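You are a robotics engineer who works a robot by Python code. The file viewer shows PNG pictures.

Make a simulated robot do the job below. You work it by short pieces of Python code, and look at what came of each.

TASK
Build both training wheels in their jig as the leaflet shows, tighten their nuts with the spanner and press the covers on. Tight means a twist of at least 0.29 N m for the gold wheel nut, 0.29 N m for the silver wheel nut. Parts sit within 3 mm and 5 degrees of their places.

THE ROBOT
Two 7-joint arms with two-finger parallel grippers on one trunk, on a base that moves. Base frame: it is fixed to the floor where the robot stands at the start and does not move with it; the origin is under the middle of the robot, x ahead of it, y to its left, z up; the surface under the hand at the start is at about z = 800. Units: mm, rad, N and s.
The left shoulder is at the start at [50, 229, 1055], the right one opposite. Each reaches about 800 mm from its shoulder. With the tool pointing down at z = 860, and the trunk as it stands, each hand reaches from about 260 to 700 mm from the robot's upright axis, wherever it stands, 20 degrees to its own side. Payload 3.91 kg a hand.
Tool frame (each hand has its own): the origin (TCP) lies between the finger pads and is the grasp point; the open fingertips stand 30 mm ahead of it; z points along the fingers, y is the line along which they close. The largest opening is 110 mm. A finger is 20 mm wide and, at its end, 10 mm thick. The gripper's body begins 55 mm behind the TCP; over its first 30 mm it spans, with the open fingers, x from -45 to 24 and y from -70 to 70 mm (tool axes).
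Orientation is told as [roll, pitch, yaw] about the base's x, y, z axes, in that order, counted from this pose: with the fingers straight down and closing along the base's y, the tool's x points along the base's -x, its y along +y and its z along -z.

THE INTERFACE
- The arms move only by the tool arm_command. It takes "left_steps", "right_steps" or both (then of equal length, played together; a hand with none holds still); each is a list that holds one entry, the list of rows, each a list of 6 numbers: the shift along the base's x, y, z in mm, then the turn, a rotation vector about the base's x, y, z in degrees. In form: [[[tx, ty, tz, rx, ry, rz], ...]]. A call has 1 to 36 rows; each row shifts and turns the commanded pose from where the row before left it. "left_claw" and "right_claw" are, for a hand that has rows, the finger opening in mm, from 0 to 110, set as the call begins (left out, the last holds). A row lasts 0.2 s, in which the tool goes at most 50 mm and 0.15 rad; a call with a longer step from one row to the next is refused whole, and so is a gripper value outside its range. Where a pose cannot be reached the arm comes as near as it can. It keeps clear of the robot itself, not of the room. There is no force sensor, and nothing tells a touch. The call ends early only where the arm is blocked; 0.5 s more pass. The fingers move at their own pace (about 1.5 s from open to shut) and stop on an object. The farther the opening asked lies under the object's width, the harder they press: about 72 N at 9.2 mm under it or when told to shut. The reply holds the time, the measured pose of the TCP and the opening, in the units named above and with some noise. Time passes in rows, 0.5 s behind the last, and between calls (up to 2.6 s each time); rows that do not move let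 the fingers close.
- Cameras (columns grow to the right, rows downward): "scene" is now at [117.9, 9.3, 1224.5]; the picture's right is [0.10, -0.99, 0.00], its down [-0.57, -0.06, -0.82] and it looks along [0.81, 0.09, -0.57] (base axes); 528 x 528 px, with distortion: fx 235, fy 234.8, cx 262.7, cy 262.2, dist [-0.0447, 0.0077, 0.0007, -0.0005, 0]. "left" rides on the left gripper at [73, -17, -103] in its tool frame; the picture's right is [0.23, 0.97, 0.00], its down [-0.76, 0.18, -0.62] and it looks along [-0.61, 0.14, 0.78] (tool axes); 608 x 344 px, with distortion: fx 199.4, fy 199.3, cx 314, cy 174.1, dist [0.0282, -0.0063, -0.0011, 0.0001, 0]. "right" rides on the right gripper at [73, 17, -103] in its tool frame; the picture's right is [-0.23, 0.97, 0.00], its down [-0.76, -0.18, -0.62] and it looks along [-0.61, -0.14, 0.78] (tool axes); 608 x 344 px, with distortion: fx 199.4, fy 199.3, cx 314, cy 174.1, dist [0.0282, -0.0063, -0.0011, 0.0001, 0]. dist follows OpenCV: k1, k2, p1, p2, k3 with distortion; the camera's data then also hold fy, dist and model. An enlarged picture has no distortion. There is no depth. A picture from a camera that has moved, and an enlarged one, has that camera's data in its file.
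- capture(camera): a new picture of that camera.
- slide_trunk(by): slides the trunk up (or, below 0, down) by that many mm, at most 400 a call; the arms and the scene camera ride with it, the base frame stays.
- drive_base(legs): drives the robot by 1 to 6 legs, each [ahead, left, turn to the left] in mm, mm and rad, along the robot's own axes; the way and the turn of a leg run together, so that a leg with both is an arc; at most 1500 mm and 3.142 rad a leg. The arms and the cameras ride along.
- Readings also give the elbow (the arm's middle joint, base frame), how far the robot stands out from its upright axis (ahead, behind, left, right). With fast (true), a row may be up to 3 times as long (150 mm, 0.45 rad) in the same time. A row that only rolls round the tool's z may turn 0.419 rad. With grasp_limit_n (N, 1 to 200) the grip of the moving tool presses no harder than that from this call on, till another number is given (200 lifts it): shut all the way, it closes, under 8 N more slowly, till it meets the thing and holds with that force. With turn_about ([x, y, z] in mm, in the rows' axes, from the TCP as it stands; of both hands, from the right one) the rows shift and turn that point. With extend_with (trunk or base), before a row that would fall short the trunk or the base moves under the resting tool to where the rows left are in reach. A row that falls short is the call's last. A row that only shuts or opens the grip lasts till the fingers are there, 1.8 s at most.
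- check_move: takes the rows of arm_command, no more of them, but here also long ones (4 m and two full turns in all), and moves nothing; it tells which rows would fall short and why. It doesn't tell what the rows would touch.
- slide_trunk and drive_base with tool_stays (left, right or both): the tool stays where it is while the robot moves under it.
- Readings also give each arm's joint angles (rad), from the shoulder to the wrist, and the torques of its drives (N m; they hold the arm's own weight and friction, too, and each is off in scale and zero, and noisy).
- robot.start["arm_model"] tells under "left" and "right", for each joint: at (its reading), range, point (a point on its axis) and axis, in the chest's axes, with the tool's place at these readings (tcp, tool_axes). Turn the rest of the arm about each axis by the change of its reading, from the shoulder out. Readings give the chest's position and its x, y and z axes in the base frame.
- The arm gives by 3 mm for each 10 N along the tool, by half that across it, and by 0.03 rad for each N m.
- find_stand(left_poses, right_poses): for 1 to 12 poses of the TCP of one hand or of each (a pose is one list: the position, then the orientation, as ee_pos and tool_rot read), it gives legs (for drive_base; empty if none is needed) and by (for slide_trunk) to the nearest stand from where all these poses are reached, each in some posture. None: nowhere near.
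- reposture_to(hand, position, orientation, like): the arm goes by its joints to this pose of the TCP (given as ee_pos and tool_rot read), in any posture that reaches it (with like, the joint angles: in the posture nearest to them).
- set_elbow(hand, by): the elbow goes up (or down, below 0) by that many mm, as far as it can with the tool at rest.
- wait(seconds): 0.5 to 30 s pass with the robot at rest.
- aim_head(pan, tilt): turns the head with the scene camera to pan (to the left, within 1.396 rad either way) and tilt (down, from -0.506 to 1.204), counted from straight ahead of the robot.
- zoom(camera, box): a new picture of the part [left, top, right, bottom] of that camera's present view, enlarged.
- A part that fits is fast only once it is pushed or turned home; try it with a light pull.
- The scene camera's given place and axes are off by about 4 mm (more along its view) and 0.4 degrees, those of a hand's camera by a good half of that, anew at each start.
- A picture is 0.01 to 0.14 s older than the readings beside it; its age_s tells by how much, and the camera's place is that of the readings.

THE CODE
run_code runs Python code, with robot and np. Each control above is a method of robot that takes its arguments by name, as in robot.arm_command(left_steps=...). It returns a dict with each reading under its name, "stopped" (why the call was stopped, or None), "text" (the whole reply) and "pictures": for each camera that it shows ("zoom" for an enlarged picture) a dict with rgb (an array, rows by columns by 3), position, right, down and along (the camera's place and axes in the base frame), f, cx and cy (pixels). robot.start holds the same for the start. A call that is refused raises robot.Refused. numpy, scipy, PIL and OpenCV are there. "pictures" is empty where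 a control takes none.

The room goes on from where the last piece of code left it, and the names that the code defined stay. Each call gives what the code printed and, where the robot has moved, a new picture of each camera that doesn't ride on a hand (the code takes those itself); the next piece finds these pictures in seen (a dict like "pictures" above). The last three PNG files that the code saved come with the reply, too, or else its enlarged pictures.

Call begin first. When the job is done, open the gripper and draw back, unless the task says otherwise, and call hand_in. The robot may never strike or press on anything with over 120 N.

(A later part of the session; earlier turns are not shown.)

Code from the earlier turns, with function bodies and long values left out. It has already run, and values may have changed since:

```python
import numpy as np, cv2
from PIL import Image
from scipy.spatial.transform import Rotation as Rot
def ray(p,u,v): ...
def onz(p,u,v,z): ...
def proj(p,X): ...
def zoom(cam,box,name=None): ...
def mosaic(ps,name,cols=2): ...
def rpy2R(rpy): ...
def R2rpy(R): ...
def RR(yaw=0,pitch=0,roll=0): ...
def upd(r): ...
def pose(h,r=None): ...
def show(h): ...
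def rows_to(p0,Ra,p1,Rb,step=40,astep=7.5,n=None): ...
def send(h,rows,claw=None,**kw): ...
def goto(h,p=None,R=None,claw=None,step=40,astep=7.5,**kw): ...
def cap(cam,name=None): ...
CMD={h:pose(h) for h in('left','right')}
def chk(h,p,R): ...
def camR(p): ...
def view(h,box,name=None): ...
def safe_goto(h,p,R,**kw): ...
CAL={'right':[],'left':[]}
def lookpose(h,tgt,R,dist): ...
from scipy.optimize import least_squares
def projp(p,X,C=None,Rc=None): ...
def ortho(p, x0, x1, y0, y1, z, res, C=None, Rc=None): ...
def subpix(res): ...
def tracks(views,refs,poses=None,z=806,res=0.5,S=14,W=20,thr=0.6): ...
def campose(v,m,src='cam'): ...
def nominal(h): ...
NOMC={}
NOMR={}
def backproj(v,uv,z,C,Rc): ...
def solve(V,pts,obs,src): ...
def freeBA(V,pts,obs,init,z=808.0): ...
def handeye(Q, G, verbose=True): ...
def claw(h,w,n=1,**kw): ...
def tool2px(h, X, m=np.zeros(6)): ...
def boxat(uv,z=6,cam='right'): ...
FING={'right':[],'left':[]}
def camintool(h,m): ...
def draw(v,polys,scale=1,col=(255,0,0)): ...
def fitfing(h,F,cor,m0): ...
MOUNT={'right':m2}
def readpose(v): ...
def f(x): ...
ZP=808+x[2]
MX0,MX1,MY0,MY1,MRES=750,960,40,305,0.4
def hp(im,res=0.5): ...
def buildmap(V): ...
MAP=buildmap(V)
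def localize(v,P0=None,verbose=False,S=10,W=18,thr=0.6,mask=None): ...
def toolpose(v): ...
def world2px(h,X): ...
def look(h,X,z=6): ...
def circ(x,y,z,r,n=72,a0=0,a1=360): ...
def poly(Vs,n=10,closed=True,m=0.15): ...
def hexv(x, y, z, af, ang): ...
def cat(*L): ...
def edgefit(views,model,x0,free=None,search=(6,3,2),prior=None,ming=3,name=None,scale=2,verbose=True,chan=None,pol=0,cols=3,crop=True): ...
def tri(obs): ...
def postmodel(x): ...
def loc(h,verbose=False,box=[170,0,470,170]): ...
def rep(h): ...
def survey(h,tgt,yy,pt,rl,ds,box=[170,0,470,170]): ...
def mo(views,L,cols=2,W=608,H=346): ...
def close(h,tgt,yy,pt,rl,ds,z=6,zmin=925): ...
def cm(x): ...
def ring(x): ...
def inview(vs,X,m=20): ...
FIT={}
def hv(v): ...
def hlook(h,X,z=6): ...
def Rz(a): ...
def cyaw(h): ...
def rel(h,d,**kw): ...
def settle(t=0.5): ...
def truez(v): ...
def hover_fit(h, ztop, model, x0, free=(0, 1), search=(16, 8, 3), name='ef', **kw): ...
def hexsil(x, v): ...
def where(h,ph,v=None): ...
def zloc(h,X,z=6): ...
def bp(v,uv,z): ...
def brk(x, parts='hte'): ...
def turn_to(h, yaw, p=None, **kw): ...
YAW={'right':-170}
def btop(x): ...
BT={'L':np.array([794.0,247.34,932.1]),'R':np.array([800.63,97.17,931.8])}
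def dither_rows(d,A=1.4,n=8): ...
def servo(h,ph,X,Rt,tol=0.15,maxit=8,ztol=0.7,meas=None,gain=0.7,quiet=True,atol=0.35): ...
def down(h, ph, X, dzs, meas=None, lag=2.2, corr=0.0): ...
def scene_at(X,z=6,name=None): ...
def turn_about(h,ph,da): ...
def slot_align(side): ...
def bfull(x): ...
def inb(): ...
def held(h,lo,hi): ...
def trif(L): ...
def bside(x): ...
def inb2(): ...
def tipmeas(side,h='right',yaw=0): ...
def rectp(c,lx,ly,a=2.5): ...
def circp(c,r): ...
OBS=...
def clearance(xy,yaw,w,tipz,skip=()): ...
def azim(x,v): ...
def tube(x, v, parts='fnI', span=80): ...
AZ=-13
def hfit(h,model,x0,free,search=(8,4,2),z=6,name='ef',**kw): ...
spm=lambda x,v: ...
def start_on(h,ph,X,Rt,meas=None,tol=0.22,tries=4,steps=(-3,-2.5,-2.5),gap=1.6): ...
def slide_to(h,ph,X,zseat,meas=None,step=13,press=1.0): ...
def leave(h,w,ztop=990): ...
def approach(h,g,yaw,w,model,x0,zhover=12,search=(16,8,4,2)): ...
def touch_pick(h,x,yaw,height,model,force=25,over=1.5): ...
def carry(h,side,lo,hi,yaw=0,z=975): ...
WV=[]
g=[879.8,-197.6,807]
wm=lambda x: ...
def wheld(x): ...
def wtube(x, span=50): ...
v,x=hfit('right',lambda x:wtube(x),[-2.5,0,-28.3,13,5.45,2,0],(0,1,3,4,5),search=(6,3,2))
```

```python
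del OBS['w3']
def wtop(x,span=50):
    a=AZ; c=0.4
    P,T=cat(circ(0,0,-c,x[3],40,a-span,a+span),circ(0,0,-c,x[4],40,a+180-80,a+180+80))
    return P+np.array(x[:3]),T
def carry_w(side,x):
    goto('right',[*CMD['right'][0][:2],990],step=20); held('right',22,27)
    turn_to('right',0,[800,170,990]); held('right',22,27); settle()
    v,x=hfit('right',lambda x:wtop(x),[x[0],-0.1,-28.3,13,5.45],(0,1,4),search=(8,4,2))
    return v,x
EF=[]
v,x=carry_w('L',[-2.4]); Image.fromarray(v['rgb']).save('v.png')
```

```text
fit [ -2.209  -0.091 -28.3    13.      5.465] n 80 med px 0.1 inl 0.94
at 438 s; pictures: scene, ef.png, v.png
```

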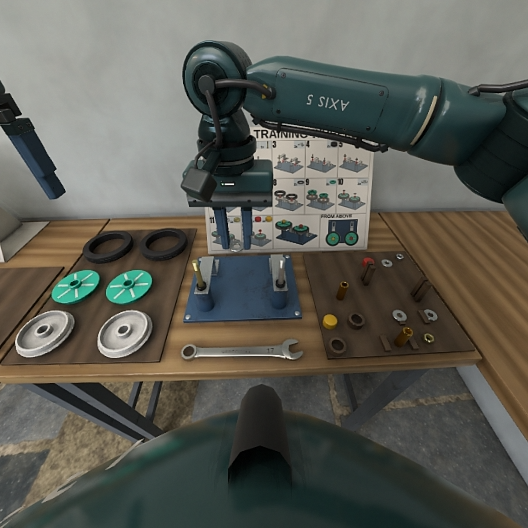

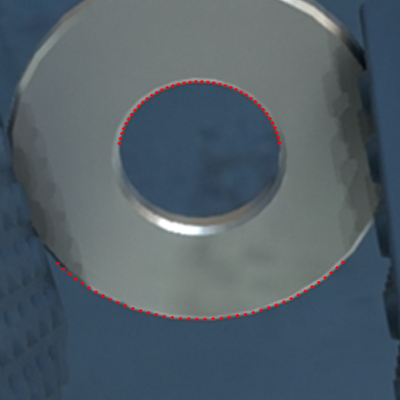

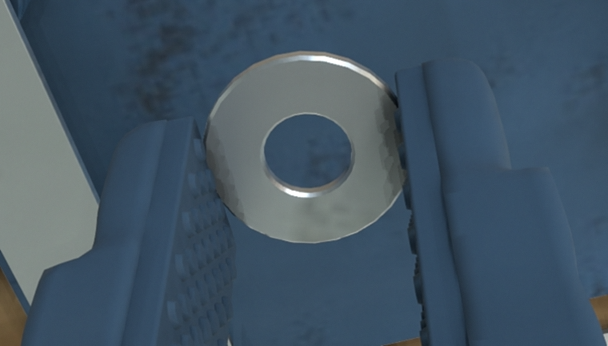

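```python
def place_w(side,x):
    ph=np.array([x[0],x[1],-30.3])
    goto('right',[*BT[side][:2],990]); goto('right',[*BT[side][:2],972],RR(0),step=10); settle()
    ok=start_on('right',ph,BT[side],RR(0),steps=(-3,-2.5),tol=0.2)
    v=hlook('right',[0,0,-28]); EF.append(v['rgb']); mosaic(EF,'ef',2)
    return ok,ph
EF=[]
ok,ph=place_w('L',x)
```

```text
it 1 err [ 0.452  0.283 -1.121] ang [0.08 0.23 0.2 ] 205
  it 9 err [ 0.444 -0.189 -0.172] ang [0.08 0.18 0.2 ] 204
  at [-0.799 -0.101 -0.523] z 931.4 lag 0.7 202
  at [-0.829 -0.181 -3.072] z 928.9 lag 0.7 202
at 447 s; pictures: scene, ef.png
```

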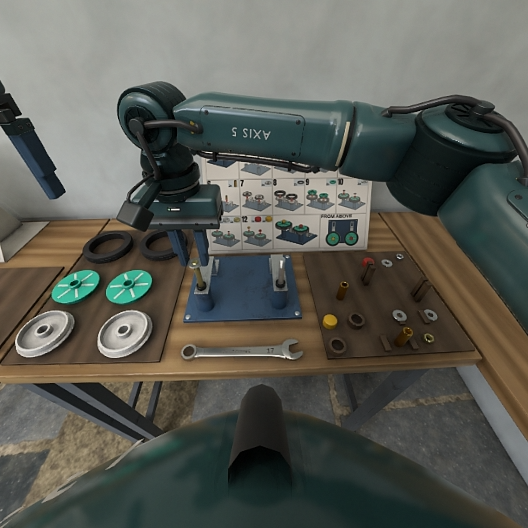

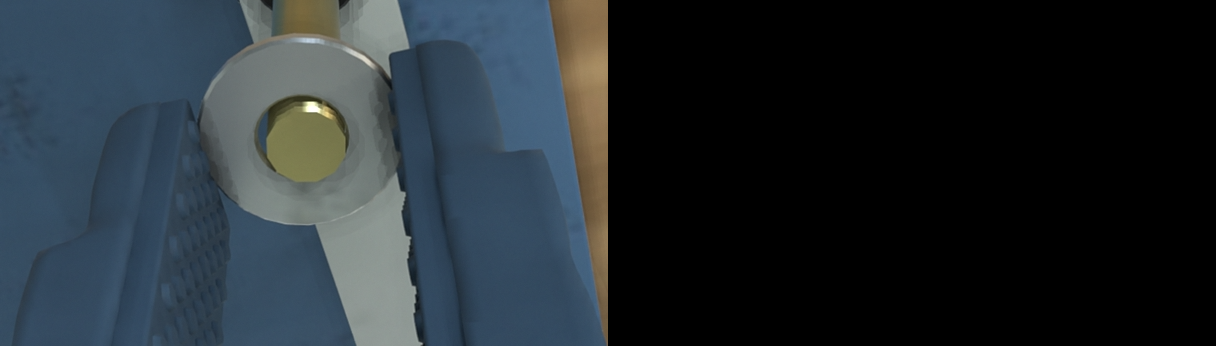

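```python
rel('right',[0.6,0,0])
ok=slide_to('right',ph,BT['L'],873.3,press=0.3); assert ok
leave('right',38); settle(); EF=[look('right',[*BT['L'][:2],890])['rgb']]
print([(y,clearance([924,-177.4],y,36,804.5,('w4',))[0]) for y in range(15,-166,-15)])
```

```text
at [  0.06    0.272 -14.309] z 917.7 lag -0.4 190
  at [  0.498   0.05  -24.609] z 907.4 lag -0.2 186
  at [  0.132   0.122 -35.132] z 896.8 lag -0.3 169
  at [  0.271  -0.019 -45.152] z 886.8 lag 0.1 151
  at [  0.306   0.006 -55.664] z 876.3 lag 0.0 136
  at [  0.275   0.052 -58.532] z 873.4 lag 0.4 131
[(15, 1.5), (0, 1.9), (-15, 1.2), (-30, 7.1), (-45, 15.8), (-60, 22.7), (-75, 22.8), (-90, 19.1), (-105, 12.8), (-120, 6.0), (-135, 3.0), (-150, 2.1), (-165, 1.5)]
at 455 s; pictures: scene, 936_zoom.png, 938_zoom.png, 943_zoom.png
```

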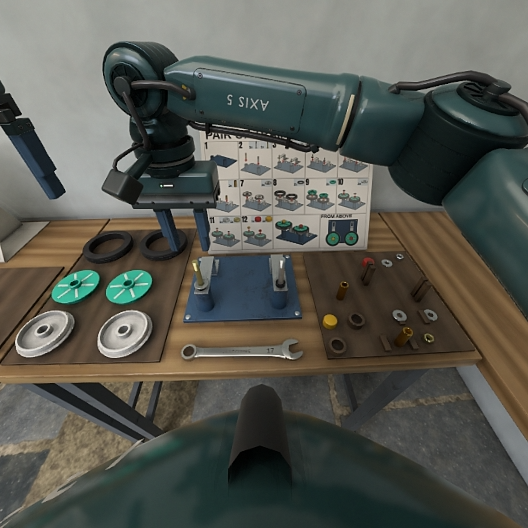

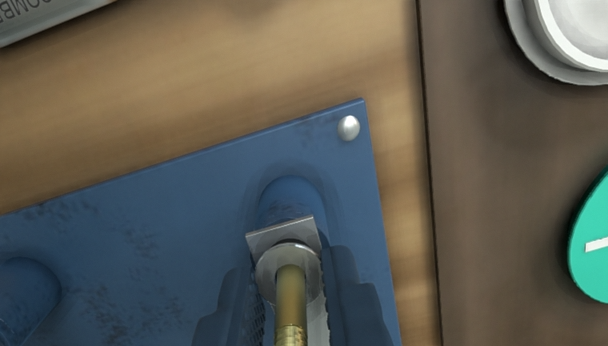

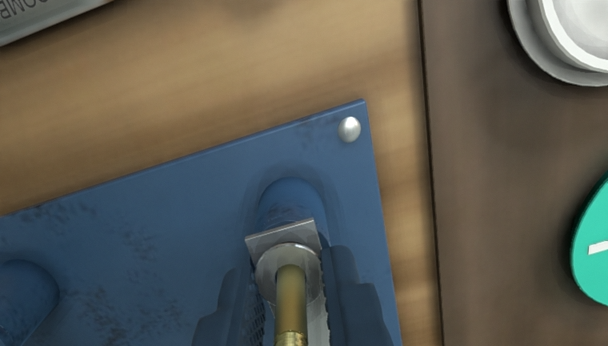

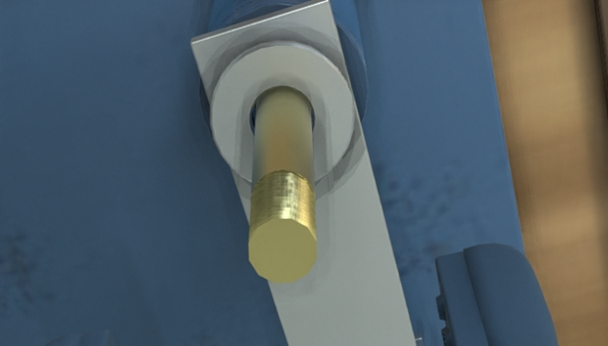

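```python
EF=[]
g=[924,-177.4,807]
x=approach('right',g,-60,38,wm,[12.8,5.6])
x=touch_pick('right',x,-60,2,wm,force=20,over=2)
rel('right',[0,0,10],step=4); held('right',22,27); del OBS['w4']
v,x=carry_w('R',[x[0]-1])
ok,ph=place_w('R',x)
```

```text
fit [  2.24   -2.477 -44.91   12.8     5.6  ] n 83 med px 1.1 inl 0.47
fit [ -0.273   0.125 -33.     12.8     5.6  ] n 81 med px 0.95 inl 0.56
  down by 2.0 z 837.2
fit [ -0.953  -0.011 -28.3    12.8     5.6  ] n 84 med px 0.7 inl 0.7
right [ 923.8 -177.6  837.2] [  0.     -0.229 -60.103] w 23.5 q [ 1.58  0.83 -1.7   1.37 -1.54  1.46 -1.55] t 465.8
fit [ -0.054   0.067 -28.3    13.      5.489] n 75 med px 0.52 inl 0.67
  it 2 err [ 0.087 -0.525 -0.74 ] ang [ 0.07  0.17 -0.08] 270
  it 3 err [ 0.087  0.137 -0.494] ang [ 0.12  0.13 -0.03] 278
  at [-0.492 -0.545 -0.653] z 931.3 lag 0.2 270
  at [-0.56  -0.437 -3.125] z 928.8 lag 0.2 268
at 478 s; pictures: scene, ef.png
```

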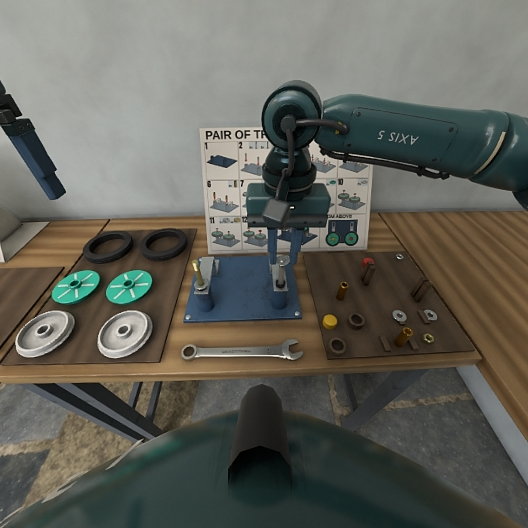

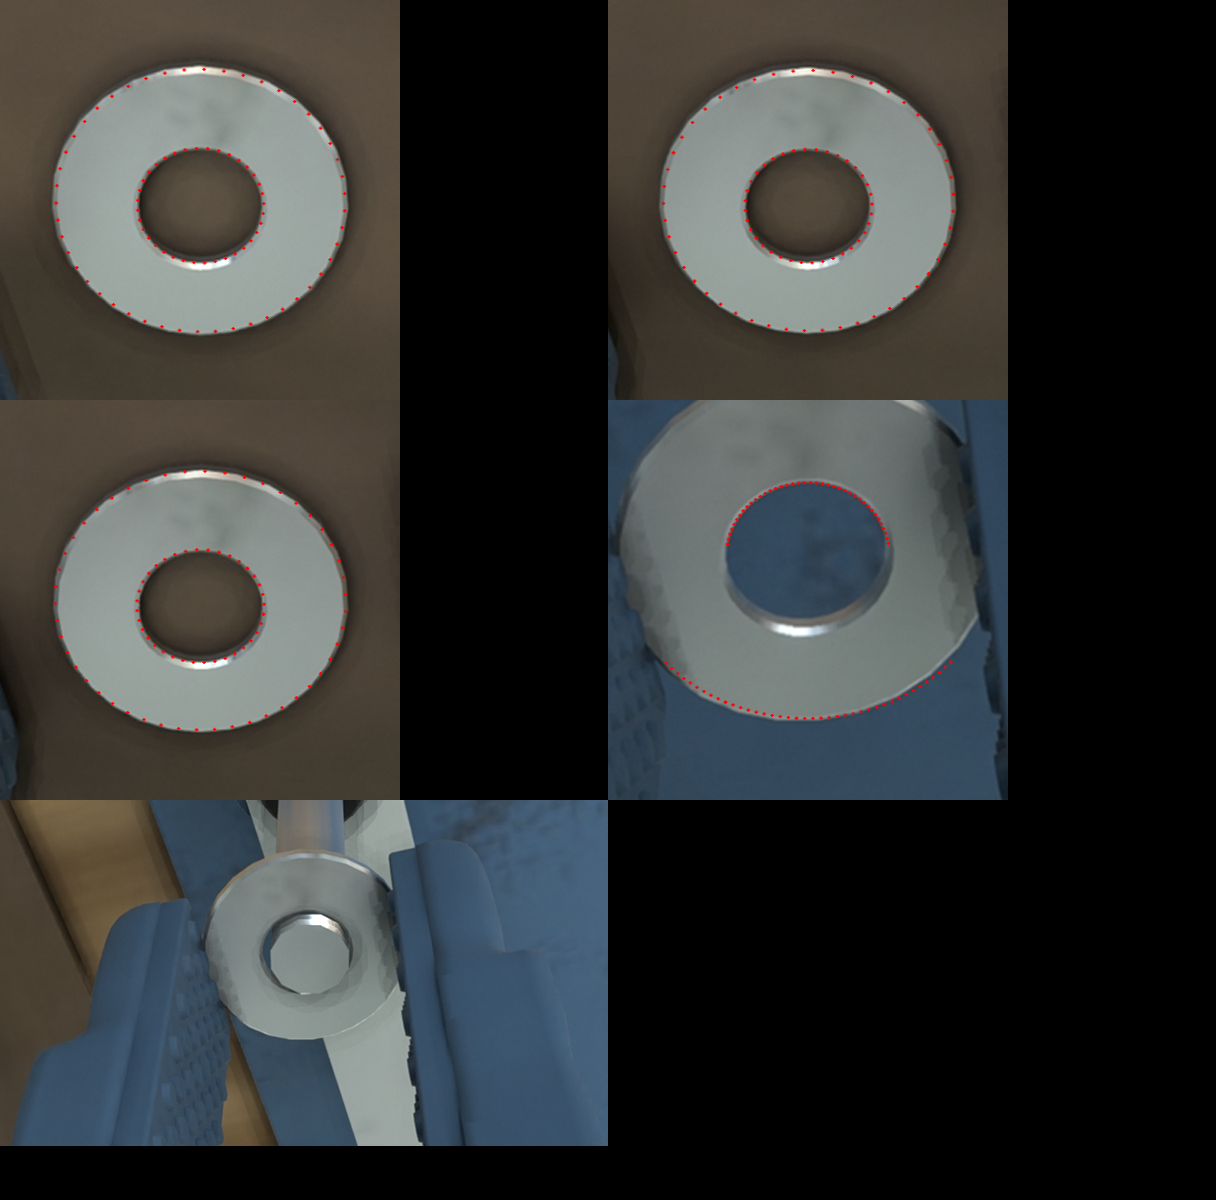

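```python
rel('right',[0.3,0.3,0])
ok=slide_to('right',ph,BT['R'],873.3,press=0.3); assert ok
leave('right',38); settle(); EF=[look('right',[*BT['R'][:2],890])['rgb']]
g=[816,-33.6,847.8]
bm=lambda x,v:tube(x,v,'fnI',80)
x=approach('right',g,0,28,bm,[8,5.5,43])
v,x=hfit('right',bm,x,(0,1,3,4,5),search=(6,3,2),z=5); print(toolpose(v)[0])
```

```text
at [  0.363   0.619 -14.207] z 917.7 lag -0.3 262
  at [ -0.567  -0.141 -24.898] z 907.1 lag -0.5 240
  at [  0.617  -0.    -34.575] z 897.4 lag 0.2 221
  at [  0.19    0.34  -44.185] z 887.8 lag 1.1 205
  at [ -0.688  -0.631 -55.28 ] z 876.7 lag 0.4 180
  at [ -0.074  -0.58  -58.304] z 873.6 lag 0.6 177
fit [  0.091  -4.448 -44.755   8.      5.5    43.   ] n 56 med px 0.7 inl 0.71
fit [ -0.094  -4.533 -44.755   8.161   5.579  43.023] n 80 med px 0.22 inl 0.9
[816.907 -29.139 892.526]
at 490 s; pictures: scene, ef.png
```

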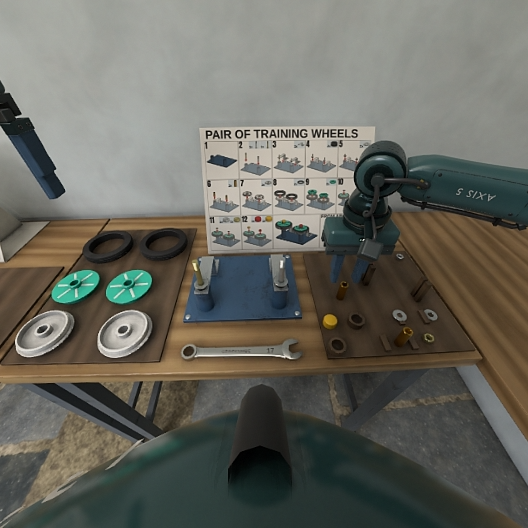

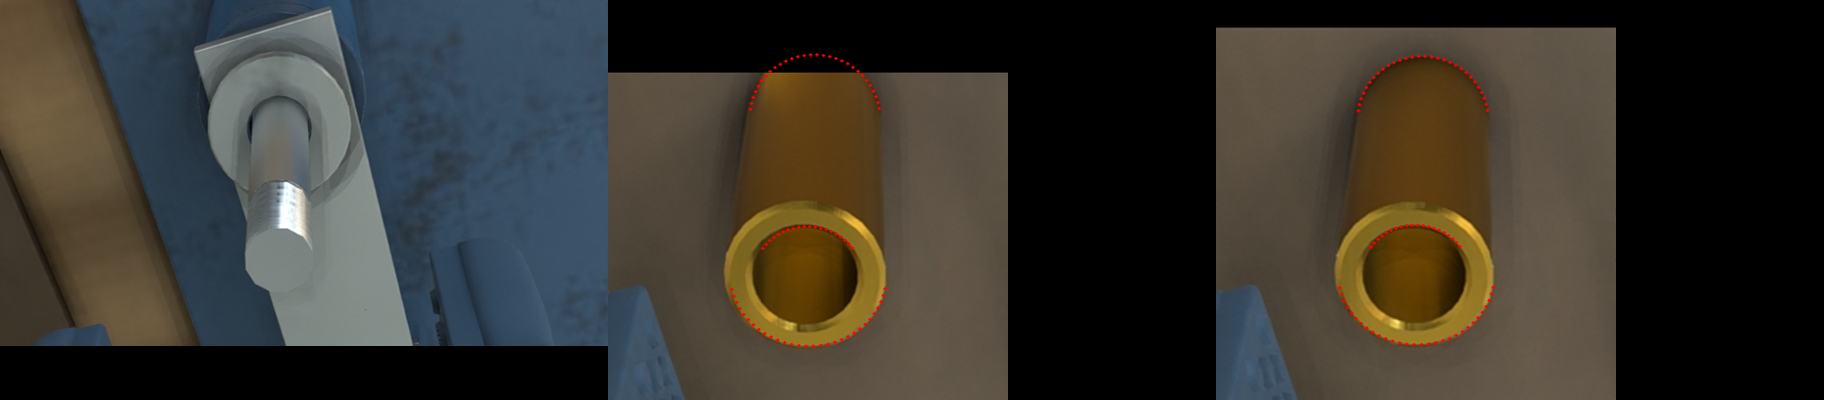

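```python
def resync(h):
    settle(); p,R=pose(h); print('  resync',p-CMD[h][0],np.degrees(Rot.from_matrix(R@CMD[h][1].T).as_rotvec()).round(2)); CMD[h]=(p,CMD[h][1])
def approach(h,g,yaw,w,model,x0,zhover=12,search=(16,8,4,2)):
    turn_to(h,yaw,[g[0],g[1],990],claw=w); resync(h)
    goto(h,[g[0],g[1],g[2]+30+zhover+15],RR(yaw),step=30); goto(h,[g[0],g[1],g[2]+30+zhover],step=10); settle()
    v,x=hover_fit(h,0,model,[*g,*x0],free=(0,1),search=search)
    assert np.linalg.norm(x[:2])<5
    return x
def bush_pick(x,yaw):
    rel('right',Rz(yaw)@[x[0],x[1],0]); rel('right',[0,0,x[2]+6],step=10); settle()
    v=hlook('right',[0,0,-25],4.5); zt=847.8-toolpose(v)[0][2]; print('top by reading',zt)
    x=edgefit([hv(v)],bm,[0,0,zt,8.15,5.55,43],free=[0,1,2],search=(12,6,3,2),name='ef',prior={2:(zt,0.1)})
    assert np.linalg.norm(x[:2])<2.5
    if abs(x[1])>0.5: rel('right',Rz(yaw)@[0,x[1],0])
    claw('right',0,grasp_limit_n=30); settle(); show('right'); rel('right',[0,0,20],step=8); held('right',14,17)
    return x
def bush_fit(x):
    v=hlook('right',[0,0,-25],4.5)
    m=lambda x,v:tube(x,v,'fI',50)
    xt=edgefit([hv(v)],m,x,free=[0,1],search=(8,4,2),name='ef')
    xb=edgefit([hv(v)],lambda x,v:tube(x,v,'n',80),x,free=[0,1],search=(8,4,2),name='ef')
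    return xt,xb
resync('right'); EF=[]
x=bush_pick(x,0); del OBS['bush2']
goto('right',[*CMD['right'][0][:2],1005],step=25); held('right',14,17); goto('right',[800,170,1005]); held('right',14,17); settle()
xt,xb=bush_fit(x)
```

```text
resync [0.4 4.2 3.6] [-0.4  -0.    0.06]
top by reading -6.433953119796797
fit [ 0.383  0.437 -5.781  8.15   5.55  43.   ] n 81 med px 0.32 inl 0.88
right [816.1 -34.5 854.6] [0.057 0.229 0.057] w 15.3 q [ 1.59  0.76 -1.63  1.9  -1.57  1.52 -2.  ] t 496.2
fit [-0.515  1.392 -5.781  8.15   5.55  43.   ] n 38 med px 0.39 inl 0.71
fit [ 0.394 -0.138 -5.781  8.15   5.55  43.   ] n 27 med px 0.08 inl 0.96
at 501 s; pictures: scene, ef.png
```

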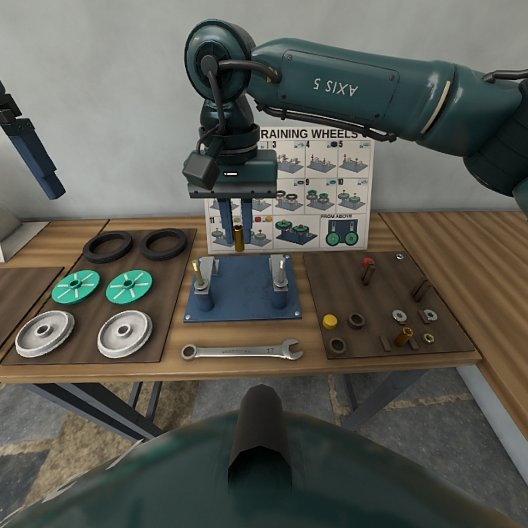

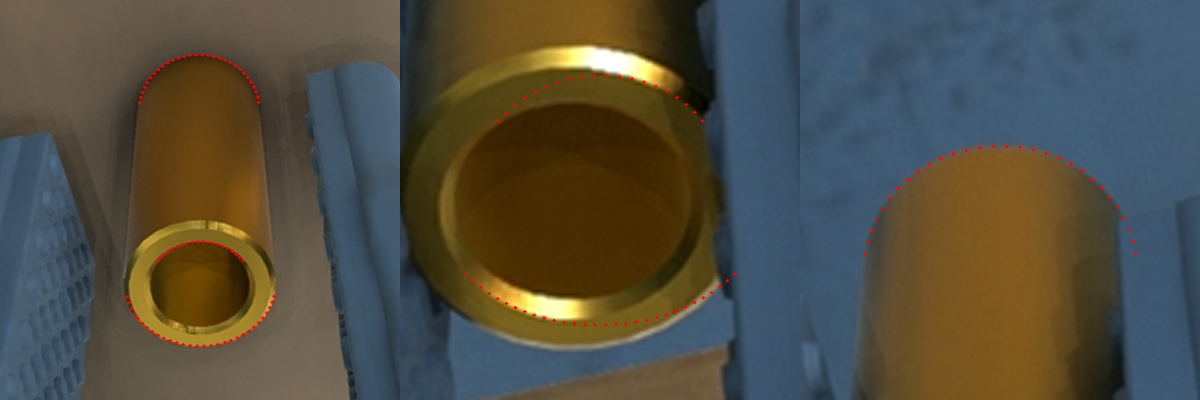

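```python
EF=[]; v=hlook('right',[0,0,-25],4.5); v6=hlook('right',[0,0,-6],6)
def btopm(x): return cat(circ(x[0],x[1],x[2]-.5,x[3],30,AZ-50,AZ+40),circ(x[0],x[1],x[2]-.5,x[4],30,AZ+180-75,AZ+180+75))
xt=edgefit([hv(v6)],btopm,[1.2,-0.1,-5.8,8.15,5.55],free=[0,1,4],search=(12,8,4,2),name='ef')
xt=edgefit([hv(v6)],btopm,xt,free=[0,1,2],search=(4,2),name='ef')
Image.fromarray(v['rgb']).save('v.png')
```

```text
fit [ 0.273 -0.156 -5.8    8.15   5.296] n 58 med px 0.18 inl 0.91
fit [ 0.331 -0.169 -5.886  8.15   5.296] n 58 med px 0.18 inl 0.91
at 501 s; pictures: ef.png, v.png
```

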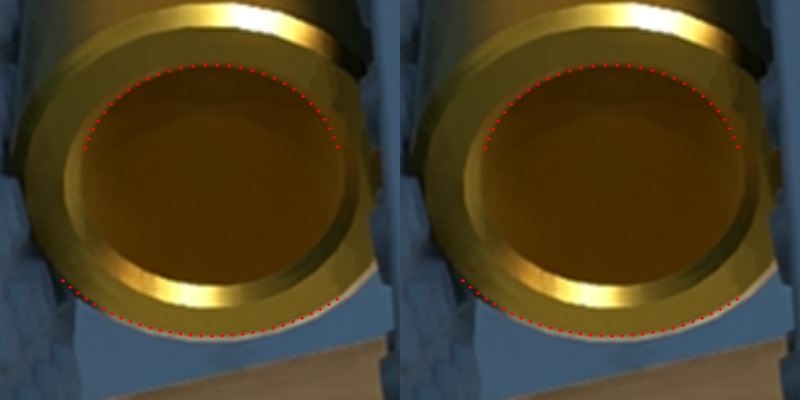

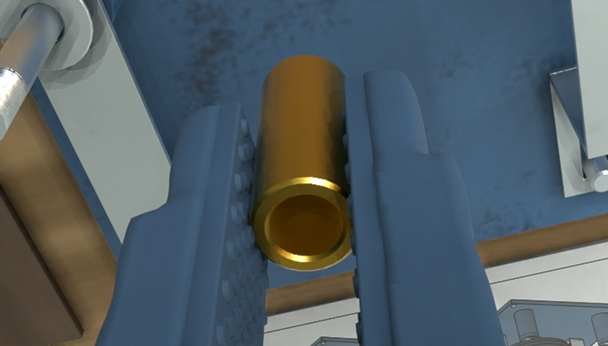

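```python
def place_bush(side,xb):
    ph=np.array([xb[0],xb[1],xb[2]-43])
    goto('right',[*BT[side][:2],1005]); goto('right',[*BT[side][:2],990],RR(0),step=10); settle()
    ok=start_on('right',ph,BT[side],RR(0),tol=0.2); assert ok
    v=hlook('right',[0,0,-25],4.5); EF.append(v['rgb'])
    x2=edgefit([hv(v)],btopm,[xb[0],xb[1],xb[2],8.15,5.35],free=[0,1],search=(8,4,2))
    assert np.linalg.norm(x2[:2]-xb[:2])<0.8
    ok=slide_to('right',ph,BT[side],875.3,press=1.5); assert ok
    leave('right',30); settle(); v=zloc('right',[*BT[side][:2],910]); EF.append(v['rgb']); mosaic(EF,'ef',2)
    return v
EF=[]
vL=place_bush('L',xb)
```

```text
it 1 err [ 0.058  0.097 -0.946] ang [-0.07 -0.13  0.  ] 228
  it 1 err [-0.051 -0.095 -0.243] ang [-0.04 -0.18  0.03] 224
  at [ 0.059  0.268 -0.935] z 931.0 lag 0.2 226
  at [ 0.158  0.051 -3.463] z 928.5 lag 0.2 226
  at [-0.495  0.03  -6.366] z 925.6 lag -0.2 222
fit [ 0.316 -0.151 -5.781  8.15   5.35 ] n 59 med px 0.29 inl 1.0
  at [ -0.593   0.266 -18.086] z 913.9 lag 0.1 220
  at [  0.607   0.069 -29.738] z 902.2 lag 0.3 210
  at [ -0.33    0.305 -41.341] z 890.6 lag 0.6 188
  at [ -0.108   0.124 -53.925] z 878.0 lag -0.2 174
  at [ -0.037   0.096 -57.476] z 874.5 lag 0.6 160
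at 513 s; pictures: scene, ef.png
```

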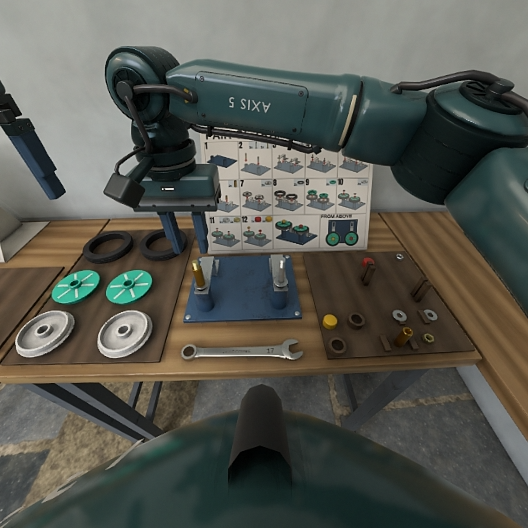

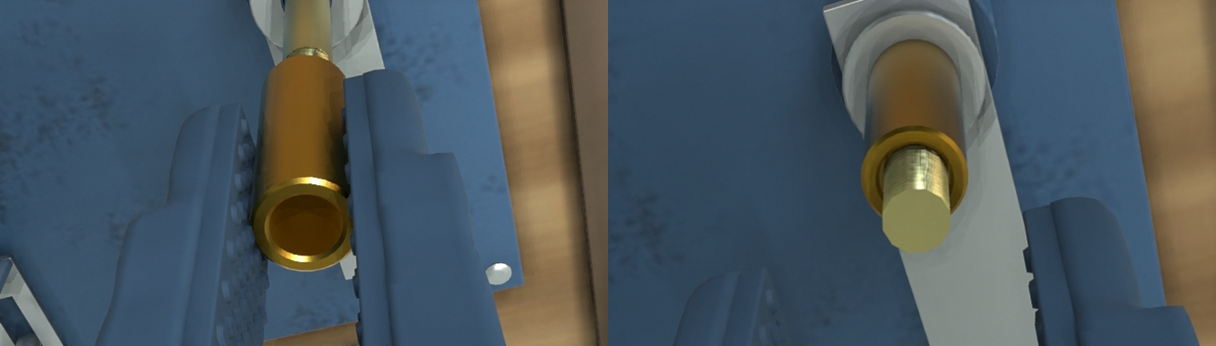

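```python
EF=[]
g=[709.3,-118.2,847.8]
x=approach('right',g,-20,28,bm,[8.15,5.5,43])
x=bush_pick(x,-20); del OBS['bush1']
goto('right',[*CMD['right'][0][:2],1005],step=25); held('right',14,17); turn_to('right',0,[800,170,1005]); held('right',14,17); settle()
v=hlook('right',[0,0,-25],4.5)
xb=edgefit([hv(v)],lambda x,v:tube(x,v,'n',70),[x[0],-0.15,*x[2:]],free=[0,1],search=(8,4,2),name='ef')
xt=edgefit([hv(v)],btopm,[xb[0],xb[1],xb[2],8.15,5.35],free=[0,1],search=(4,2),name='ef')
assert np.linalg.norm(xt[:2]-xb[:2])<0.6
vR=place_bush('R',xb)
```

```text
resync [-0.2 -1.5 -0.7] [-0.18  0.01 -0.11]
fit [  0.445  -0.436 -42.072   8.15    5.5    43.   ] n 63 med px 0.41 inl 0.73
top by reading -6.287124874782194
fit [-0.032 -0.249 -4.677  8.15   5.55  43.   ] n 81 med px 0.47 inl 0.64
right [ 709.8 -117.3  855.1] [ -0.172  -0.057 -20.111] w 14.8 q [ 1.58  1.2  -1.62  2.34 -1.6   1.54 -1.66] t 522.1
fit [-0.164 -0.051 -4.677  8.15   5.55  43.   ] n 28 med px 0.08 inl 1.0
fit [-0.144 -0.004 -4.677  8.15   5.35 ] n 58 med px 0.2 inl 0.84
  it 2 err [-0.045 -0.477 -0.42 ] ang [-0.16 -0.02  0.16] 277
  it 3 err [-0.006  0.107  0.11 ] ang [-0.08  0.01  0.18] 282
  at [-0.002  0.695 -0.997] z 931.0 lag 0.6 278
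  at [-0.102  0.646 -3.696] z 928.3 lag 0.4 282
  at [-0.156  0.618 -5.811] z 926.1 lag 0.8 278
fit [-0.134  0.007 -4.677  8.15   5.35 ] n 59 med px 0.15 inl 0.92
  at [  0.883   0.086 -17.141] z 914.8 lag 0.6 277
  at [ -0.043   0.086 -30.627] z 901.3 lag -0.9 266
  at [ -0.09    0.033 -42.299] z 889.7 lag -0.7 253
  at [ -0.007   0.078 -54.148] z 877.8 lag -0.6 229
  at [ -0.067   0.064 -56.32 ] z 875.6 lag 1.9 230
at 540 s; pictures: scene, ef.png
```

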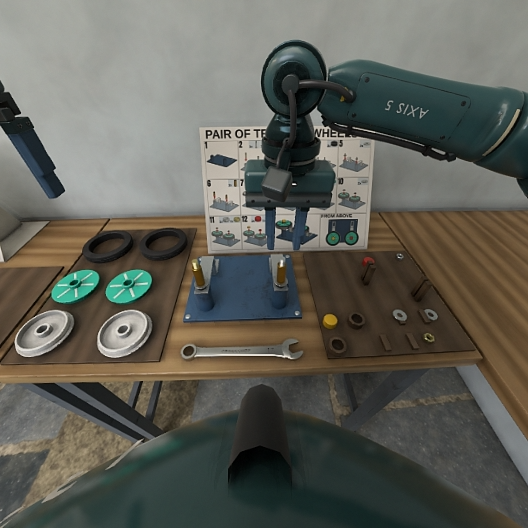

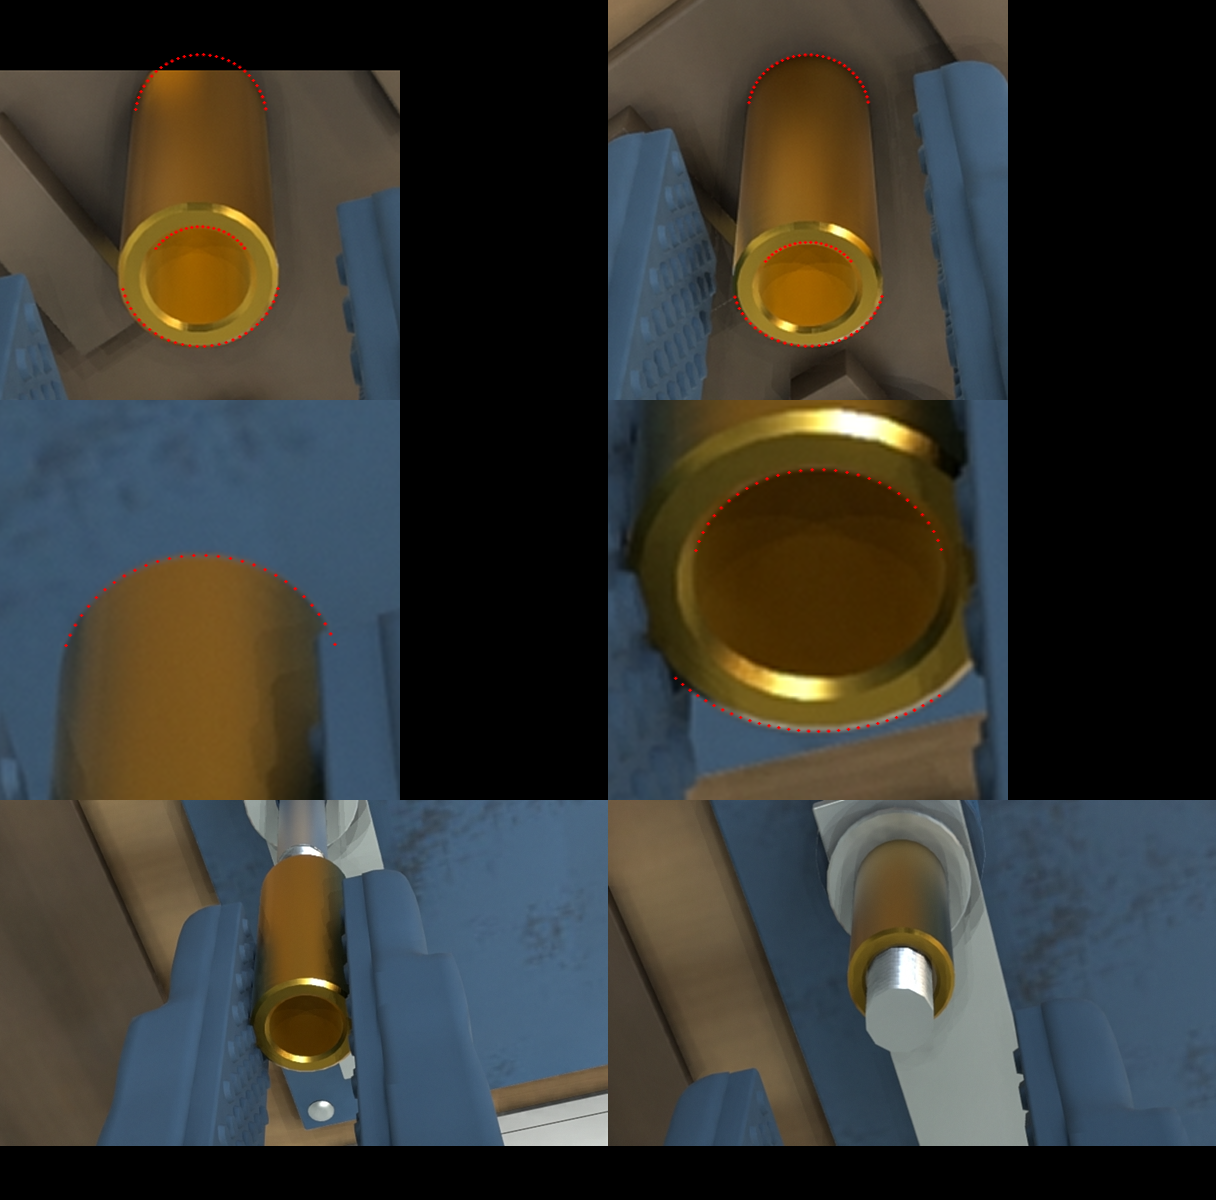

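```python
goto('right',[740,-200,1020],RR(0),step=35); YAW['right']=0
settle(); CMD['left']=pose('left'); YAW['left']=0
goto('left',[780,200,1020],RR(0),step=35)
tgt=[860,175,805]; CAL['left']=[]
for (yy,pt,rl,ds) in [(0,0,0,320),(-20,0,0,320),(0,20,0,320),(30,0,-20,330),(45,0,0,320),(45,15,15,340),(90,0,0,320),(90,20,0,320),(90,0,-20,330),(130,0,0,320),(165,0,0,320),(90,-12,0,340)]:
    R=RR(yy,pt,rl); pp=lookpose('left',tgt,R,ds)
    if pp[2]<980: print('low',pp); continue
    if safe_goto('left',pp,R) is None: continue
    settle(); v=view('left',[170,0,470,170]); CAL['left'].append(v); YAW['left']=yy
NOMC['left'],NOMR['left']=nominal('left'); print(NOMC['left'],NOMR['left'])
MOUNT['left']=np.zeros(6)
mosaic(CAL['left'],'cal',3)
```

```text
[  73.392  -16.258 -103.044] [[ 0.227 -0.762 -0.607]
 [ 0.974  0.178  0.141]
 [ 0.001 -0.623  0.782]]
at 568 s; pictures: scene, cal.png
```

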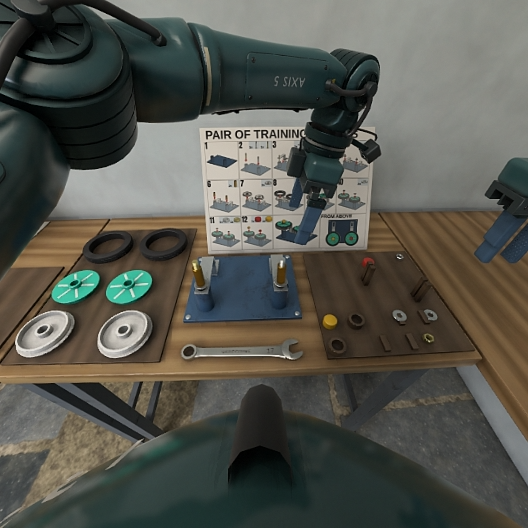

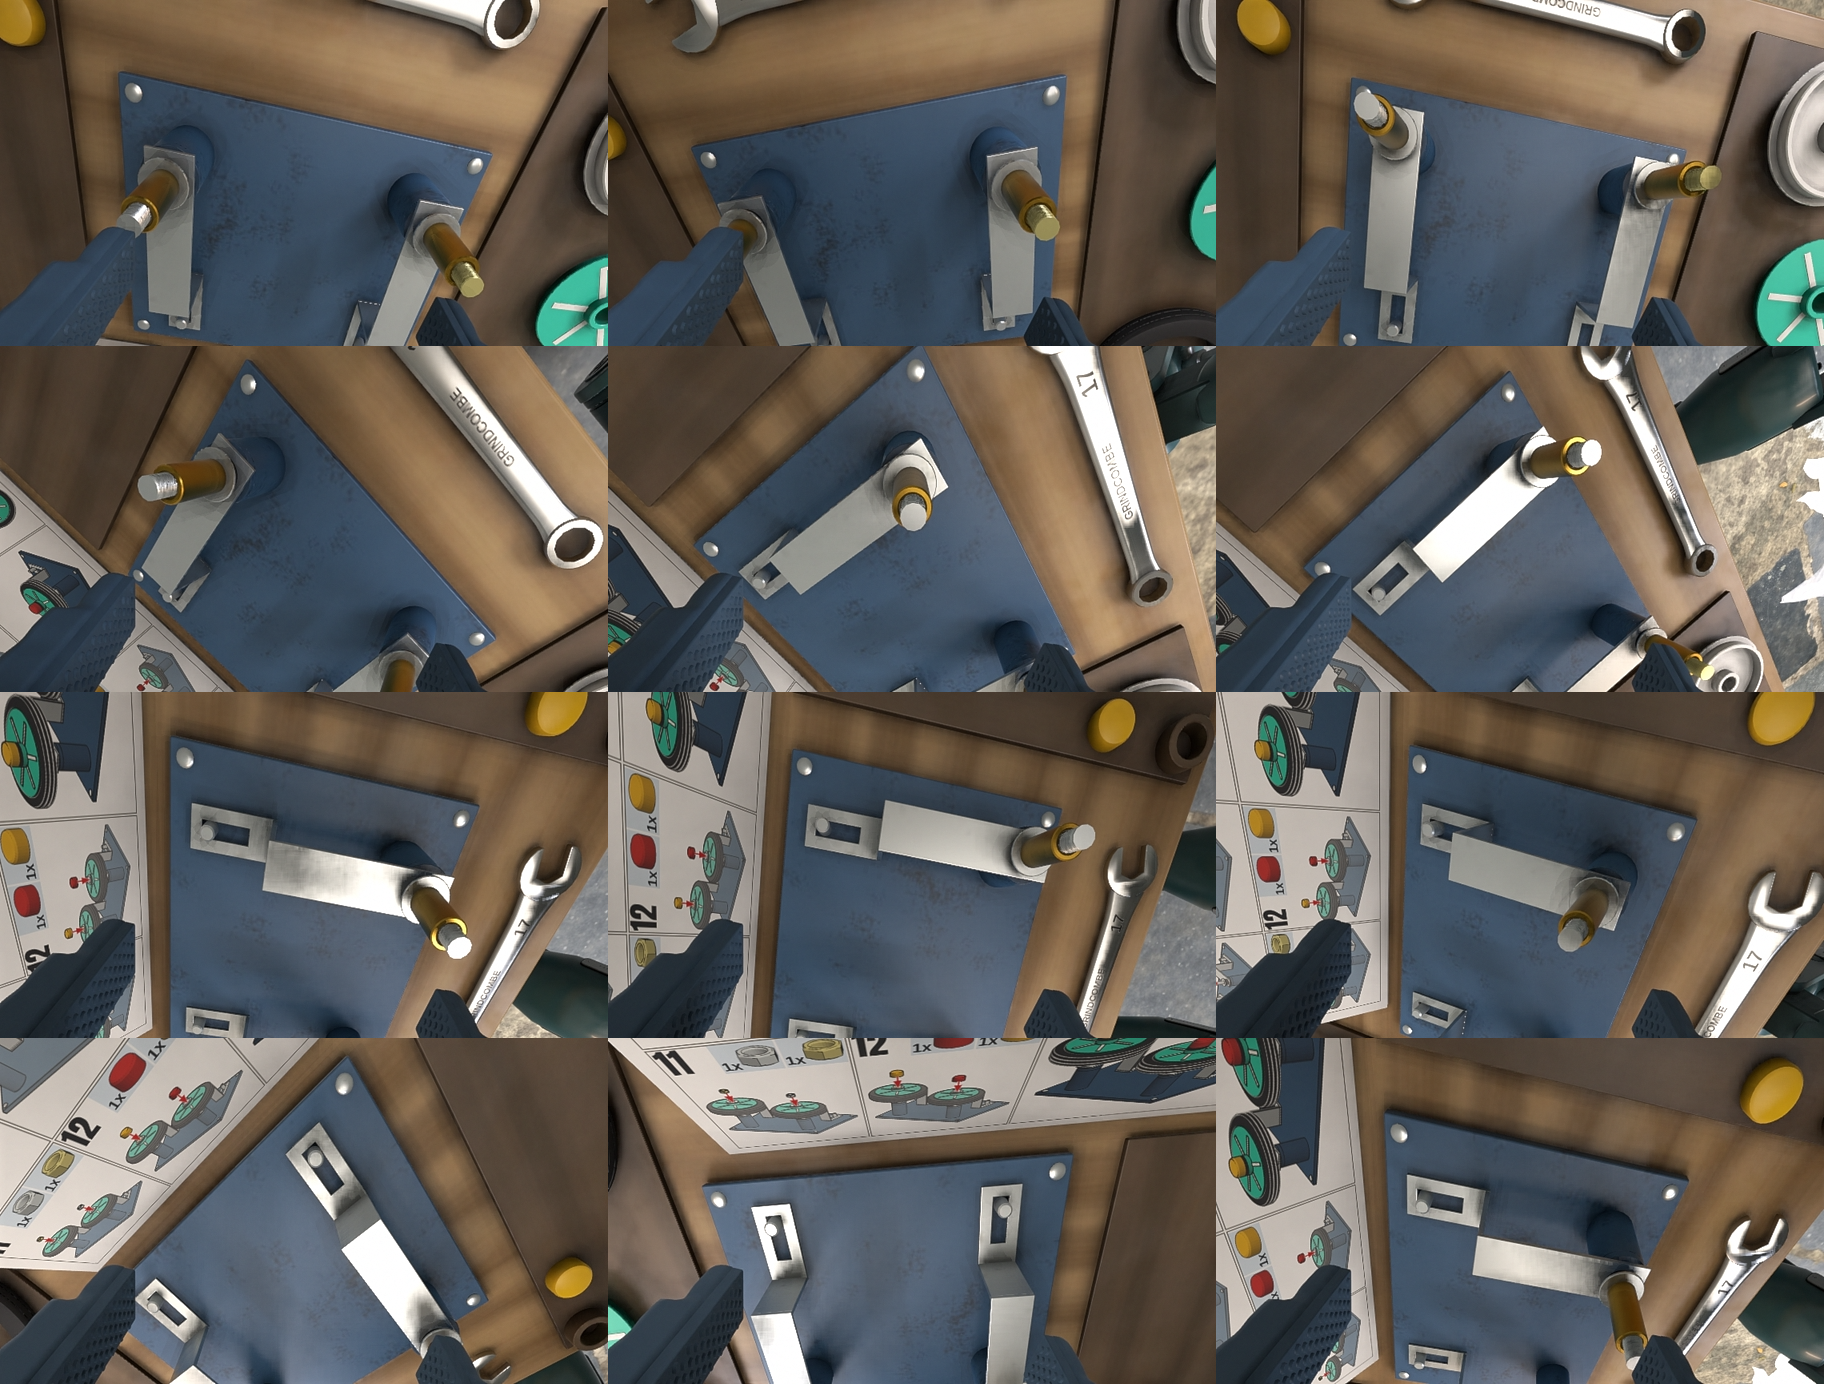

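```python
def localize(v,P0=None,verbose=False,S=10,W=18,thr=0.6,sp=0.6,sa=0.0015,nit=2):
    P=P0 or readpose(v); Pr=P
    for it in range(nit):
        im,uv=ortho(v,MX0,MX1,MY0,MY1,ZP,MRES,*P); H=hp(im,MRES)
        ok=(uv[...,0]>2)&(uv[...,0]<605)&(uv[...,1]>2)&(uv[...,1]<343)
        Xs=[];U=[]
        h,w=H.shape
        for i in range(W+S,h-W-S,16):
            for j in range(W+S,w-W-S,16):
                if not (ok[i-W,j-W] and ok[i+W,j+W] and ok[i-W,j+W] and ok[i+W,j-W]): continue
                T=MAP[i-W:i+W+1,j-W:j+W+1]
                if T.std()>0.03 or T.std()<0.005: continue
                s=subpix(cv2.matchTemplate(H[i-W-S:i+W+S+1,j-W-S:j+W+S+1],T,cv2.TM_CCOEFF_NORMED))
                if s is None or s[2]<thr: continue
                Xs.append([MX1-i*MRES,MY1-j*MRES,ZP]); U.append(projp(v,[MX1-(i+s[1]-S)*MRES,MY1-(j+s[0]-S)*MRES,ZP],*P)[0])
        if len(Xs)<5: 
            print('localize failed',len(Xs)); v['P']=Pr; v['nloc']=0; return Pr
        Xs=np.array(Xs);U=np.array(U)
        def mk(x): return Pr[0]+x[:3],Rot.from_rotvec(x[3:]).as_matrix()@Pr[1]
        def f(x): return np.r_[(backproj(v,U,ZP,*mk(x))-Xs)[:,:2].ravel()/0.12,x[:3]/sp,x[3:]/sa]
        s=least_squares(f,np.zeros(6),loss='soft_l1',x_scale=[1,1,1,.003,.003,.003]); P=mk(s.x); S=4
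    if verbose: print('loc n',len(Xs),'med',np.median(np.abs(s.fun[:-6]))*0.12,s.x[:3],np.degrees(s.x[3:]))
    v['P']=P; v['nloc']=len(Xs)
    return P
MOUNT['left']=np.zeros(6); ms=[]
for v in CAL['left']:
    C0,Rc0=readpose(v); C,Rc=localize(v,S=16,sp=3,sa=0.008,nit=3)
    ms.append(np.r_[Rc0.T@(C-C0),Rot.from_matrix(Rc0.T@Rc).as_rotvec()]); print(v['nloc'],ms[-1][:3],np.degrees(ms[-1][3:]))
mL=np.mean(ms,0); print(mL[:3],np.degrees(mL[3:])); MOUNT['left']=mL
goto('left',[800,300,1020],RR(90)); YAW['left']=90; turn_to('left',0,[640,420,1000])
goto('left',[760,690,1000],RR(0)); show('left')
FING['left']=[]
for w in (110,60,10):
    claw('left',w); settle()
    for s in (-1,1):
        v=view('left',boxat(tool2px('left',[0,s*w/2,25])[0],6)); v['s']=s; FING['left'].append(v)
ims=[]
for v in FING['left']:
    y=v['s']*(v['w']/2+0.91)
    ims.append(draw(v,[projp(v,[[9.9,y,20],[9.9,y,30],[-9.9,y,30],[-9.9,y,20]],*camintool('left',mL))]))
mosaic(ims,'fing',2)
```

```text
252 [ 1.953  1.714 -3.879] [ 0.197 -0.12  -0.092]
271 [ 1.906  0.333 -3.958] [ 0.205 -0.121 -0.073]
215 [ 1.592  1.349 -3.796] [ 0.248 -0.091 -0.122]
253 [ 3.031  0.482 -2.994] [ 0.147 -0.169 -0.119]
246 [ 1.667  1.765 -3.364] [ 0.227 -0.113 -0.092]
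224 [ 0.845  1.138 -4.161] [ 0.142  0.008 -0.117]
213 [ 2.189  0.619 -3.873] [ 0.111 -0.201 -0.137]
220 [ 1.256  0.256 -3.997] [ 0.109 -0.128 -0.186]
209 [ 1.854  0.611 -3.433] [ 0.184 -0.176 -0.116]
241 [ 2.206  0.843 -4.383] [ 0.286 -0.136 -0.034]
203 [ 0.702  0.329 -4.964] [ 0.208  0.009 -0.142]
206 [ 1.179  0.801 -4.208] [ 0.218 -0.136 -0.161]
[ 1.698  0.853 -3.918] [ 0.19  -0.114 -0.116]
left [742.7 650.4 997.6] [-0.115 -0.057 -0.057] w 110.1 q [ 2.19  1.52 -1.8   1.65 -1.51  1.95 -3.01] t 574.5
at 578 s; pictures: scene, fing.png
```

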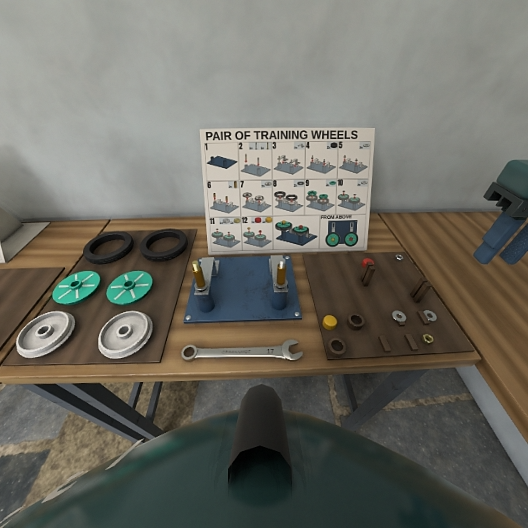

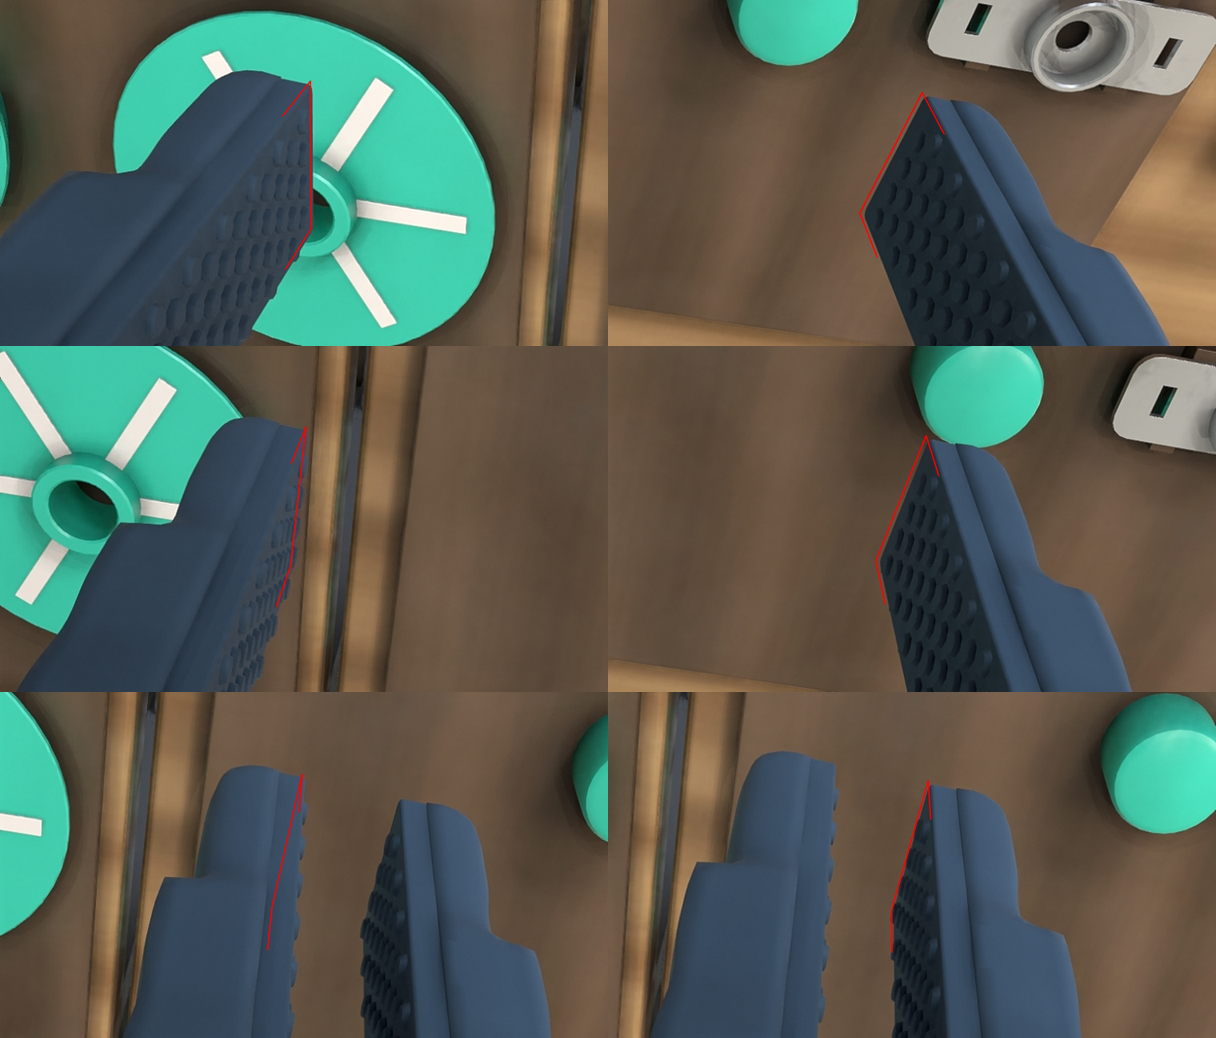

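```python
cor=[(0,1,(311,84)),(0,-1,(311,233)),(1,1,(317,95)),(1,-1,(256,214)),(2,1,(306,84)),(3,1,(320,94)),(3,-1,(271,216)),(4,1,(303,84)),(5,1,(322,93))]
m3=fitfing('left',FING['left'],cor,mL); MOUNT['left']=(m3+mL)/2
def send(h,rows,claw=None,**kw):
    r=None
    for i in range(0,len(rows),36):
        a={h+'_steps':[rows[i:i+36]]}
        if claw is not None: a[h+'_claw']=float(claw)
        r=upd(robot.arm_command(**a,**kw))
        if r['stopped']:
            CMD[h]=pose(h); raise RuntimeError('STOPPED '+str(r['stopped']))
        p,R=CMD[h]
        for w in rows[i:i+36]:
            p=p+np.array(w[:3]); R=Rot.from_rotvec(w[3:],degrees=True).as_matrix()@R
        CMD[h]=(p,R)
        if 'short' in r['text']:
            CMD[h]=pose(h); raise RuntimeError(r['text'])
    return r
CMD['left']=pose('left')
goto('left',[720,480,1000],RR(10),claw=110); YAW['left']=10
TL=[]
for a_ in [([740,450,810],15,15,0,330),([860,430,810],15,10,0,330),([930,410,810],90,0,0,330),([760,450,810],90,0,0,340),([840,430,810],160,0,0,340)]:
    v=survey('left',*a_,box=[130,0,490,204])
    if v: TL.append(v); YAW['left']=a_[1]
mosaic(TL,'tr',2)
```

```text
[ 1.45   0.425 -3.639] [ 0.191 -0.133 -0.059] [0.998 9.812] [-0.7  0.7  0.3 -1.8 -0.   0.3 -0.9  0.7  0.4  0.3  0.7 -1.4 -0.2  0.9 -0.1  1.3  0.5 -1.1  0.  -0.3  0.8 -0.1 -0.2  0.1]
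[  75.606  -15.284 -106.155] [  75.505  -15.005 -106.639]
at 591 s; pictures: scene, tr.png
```

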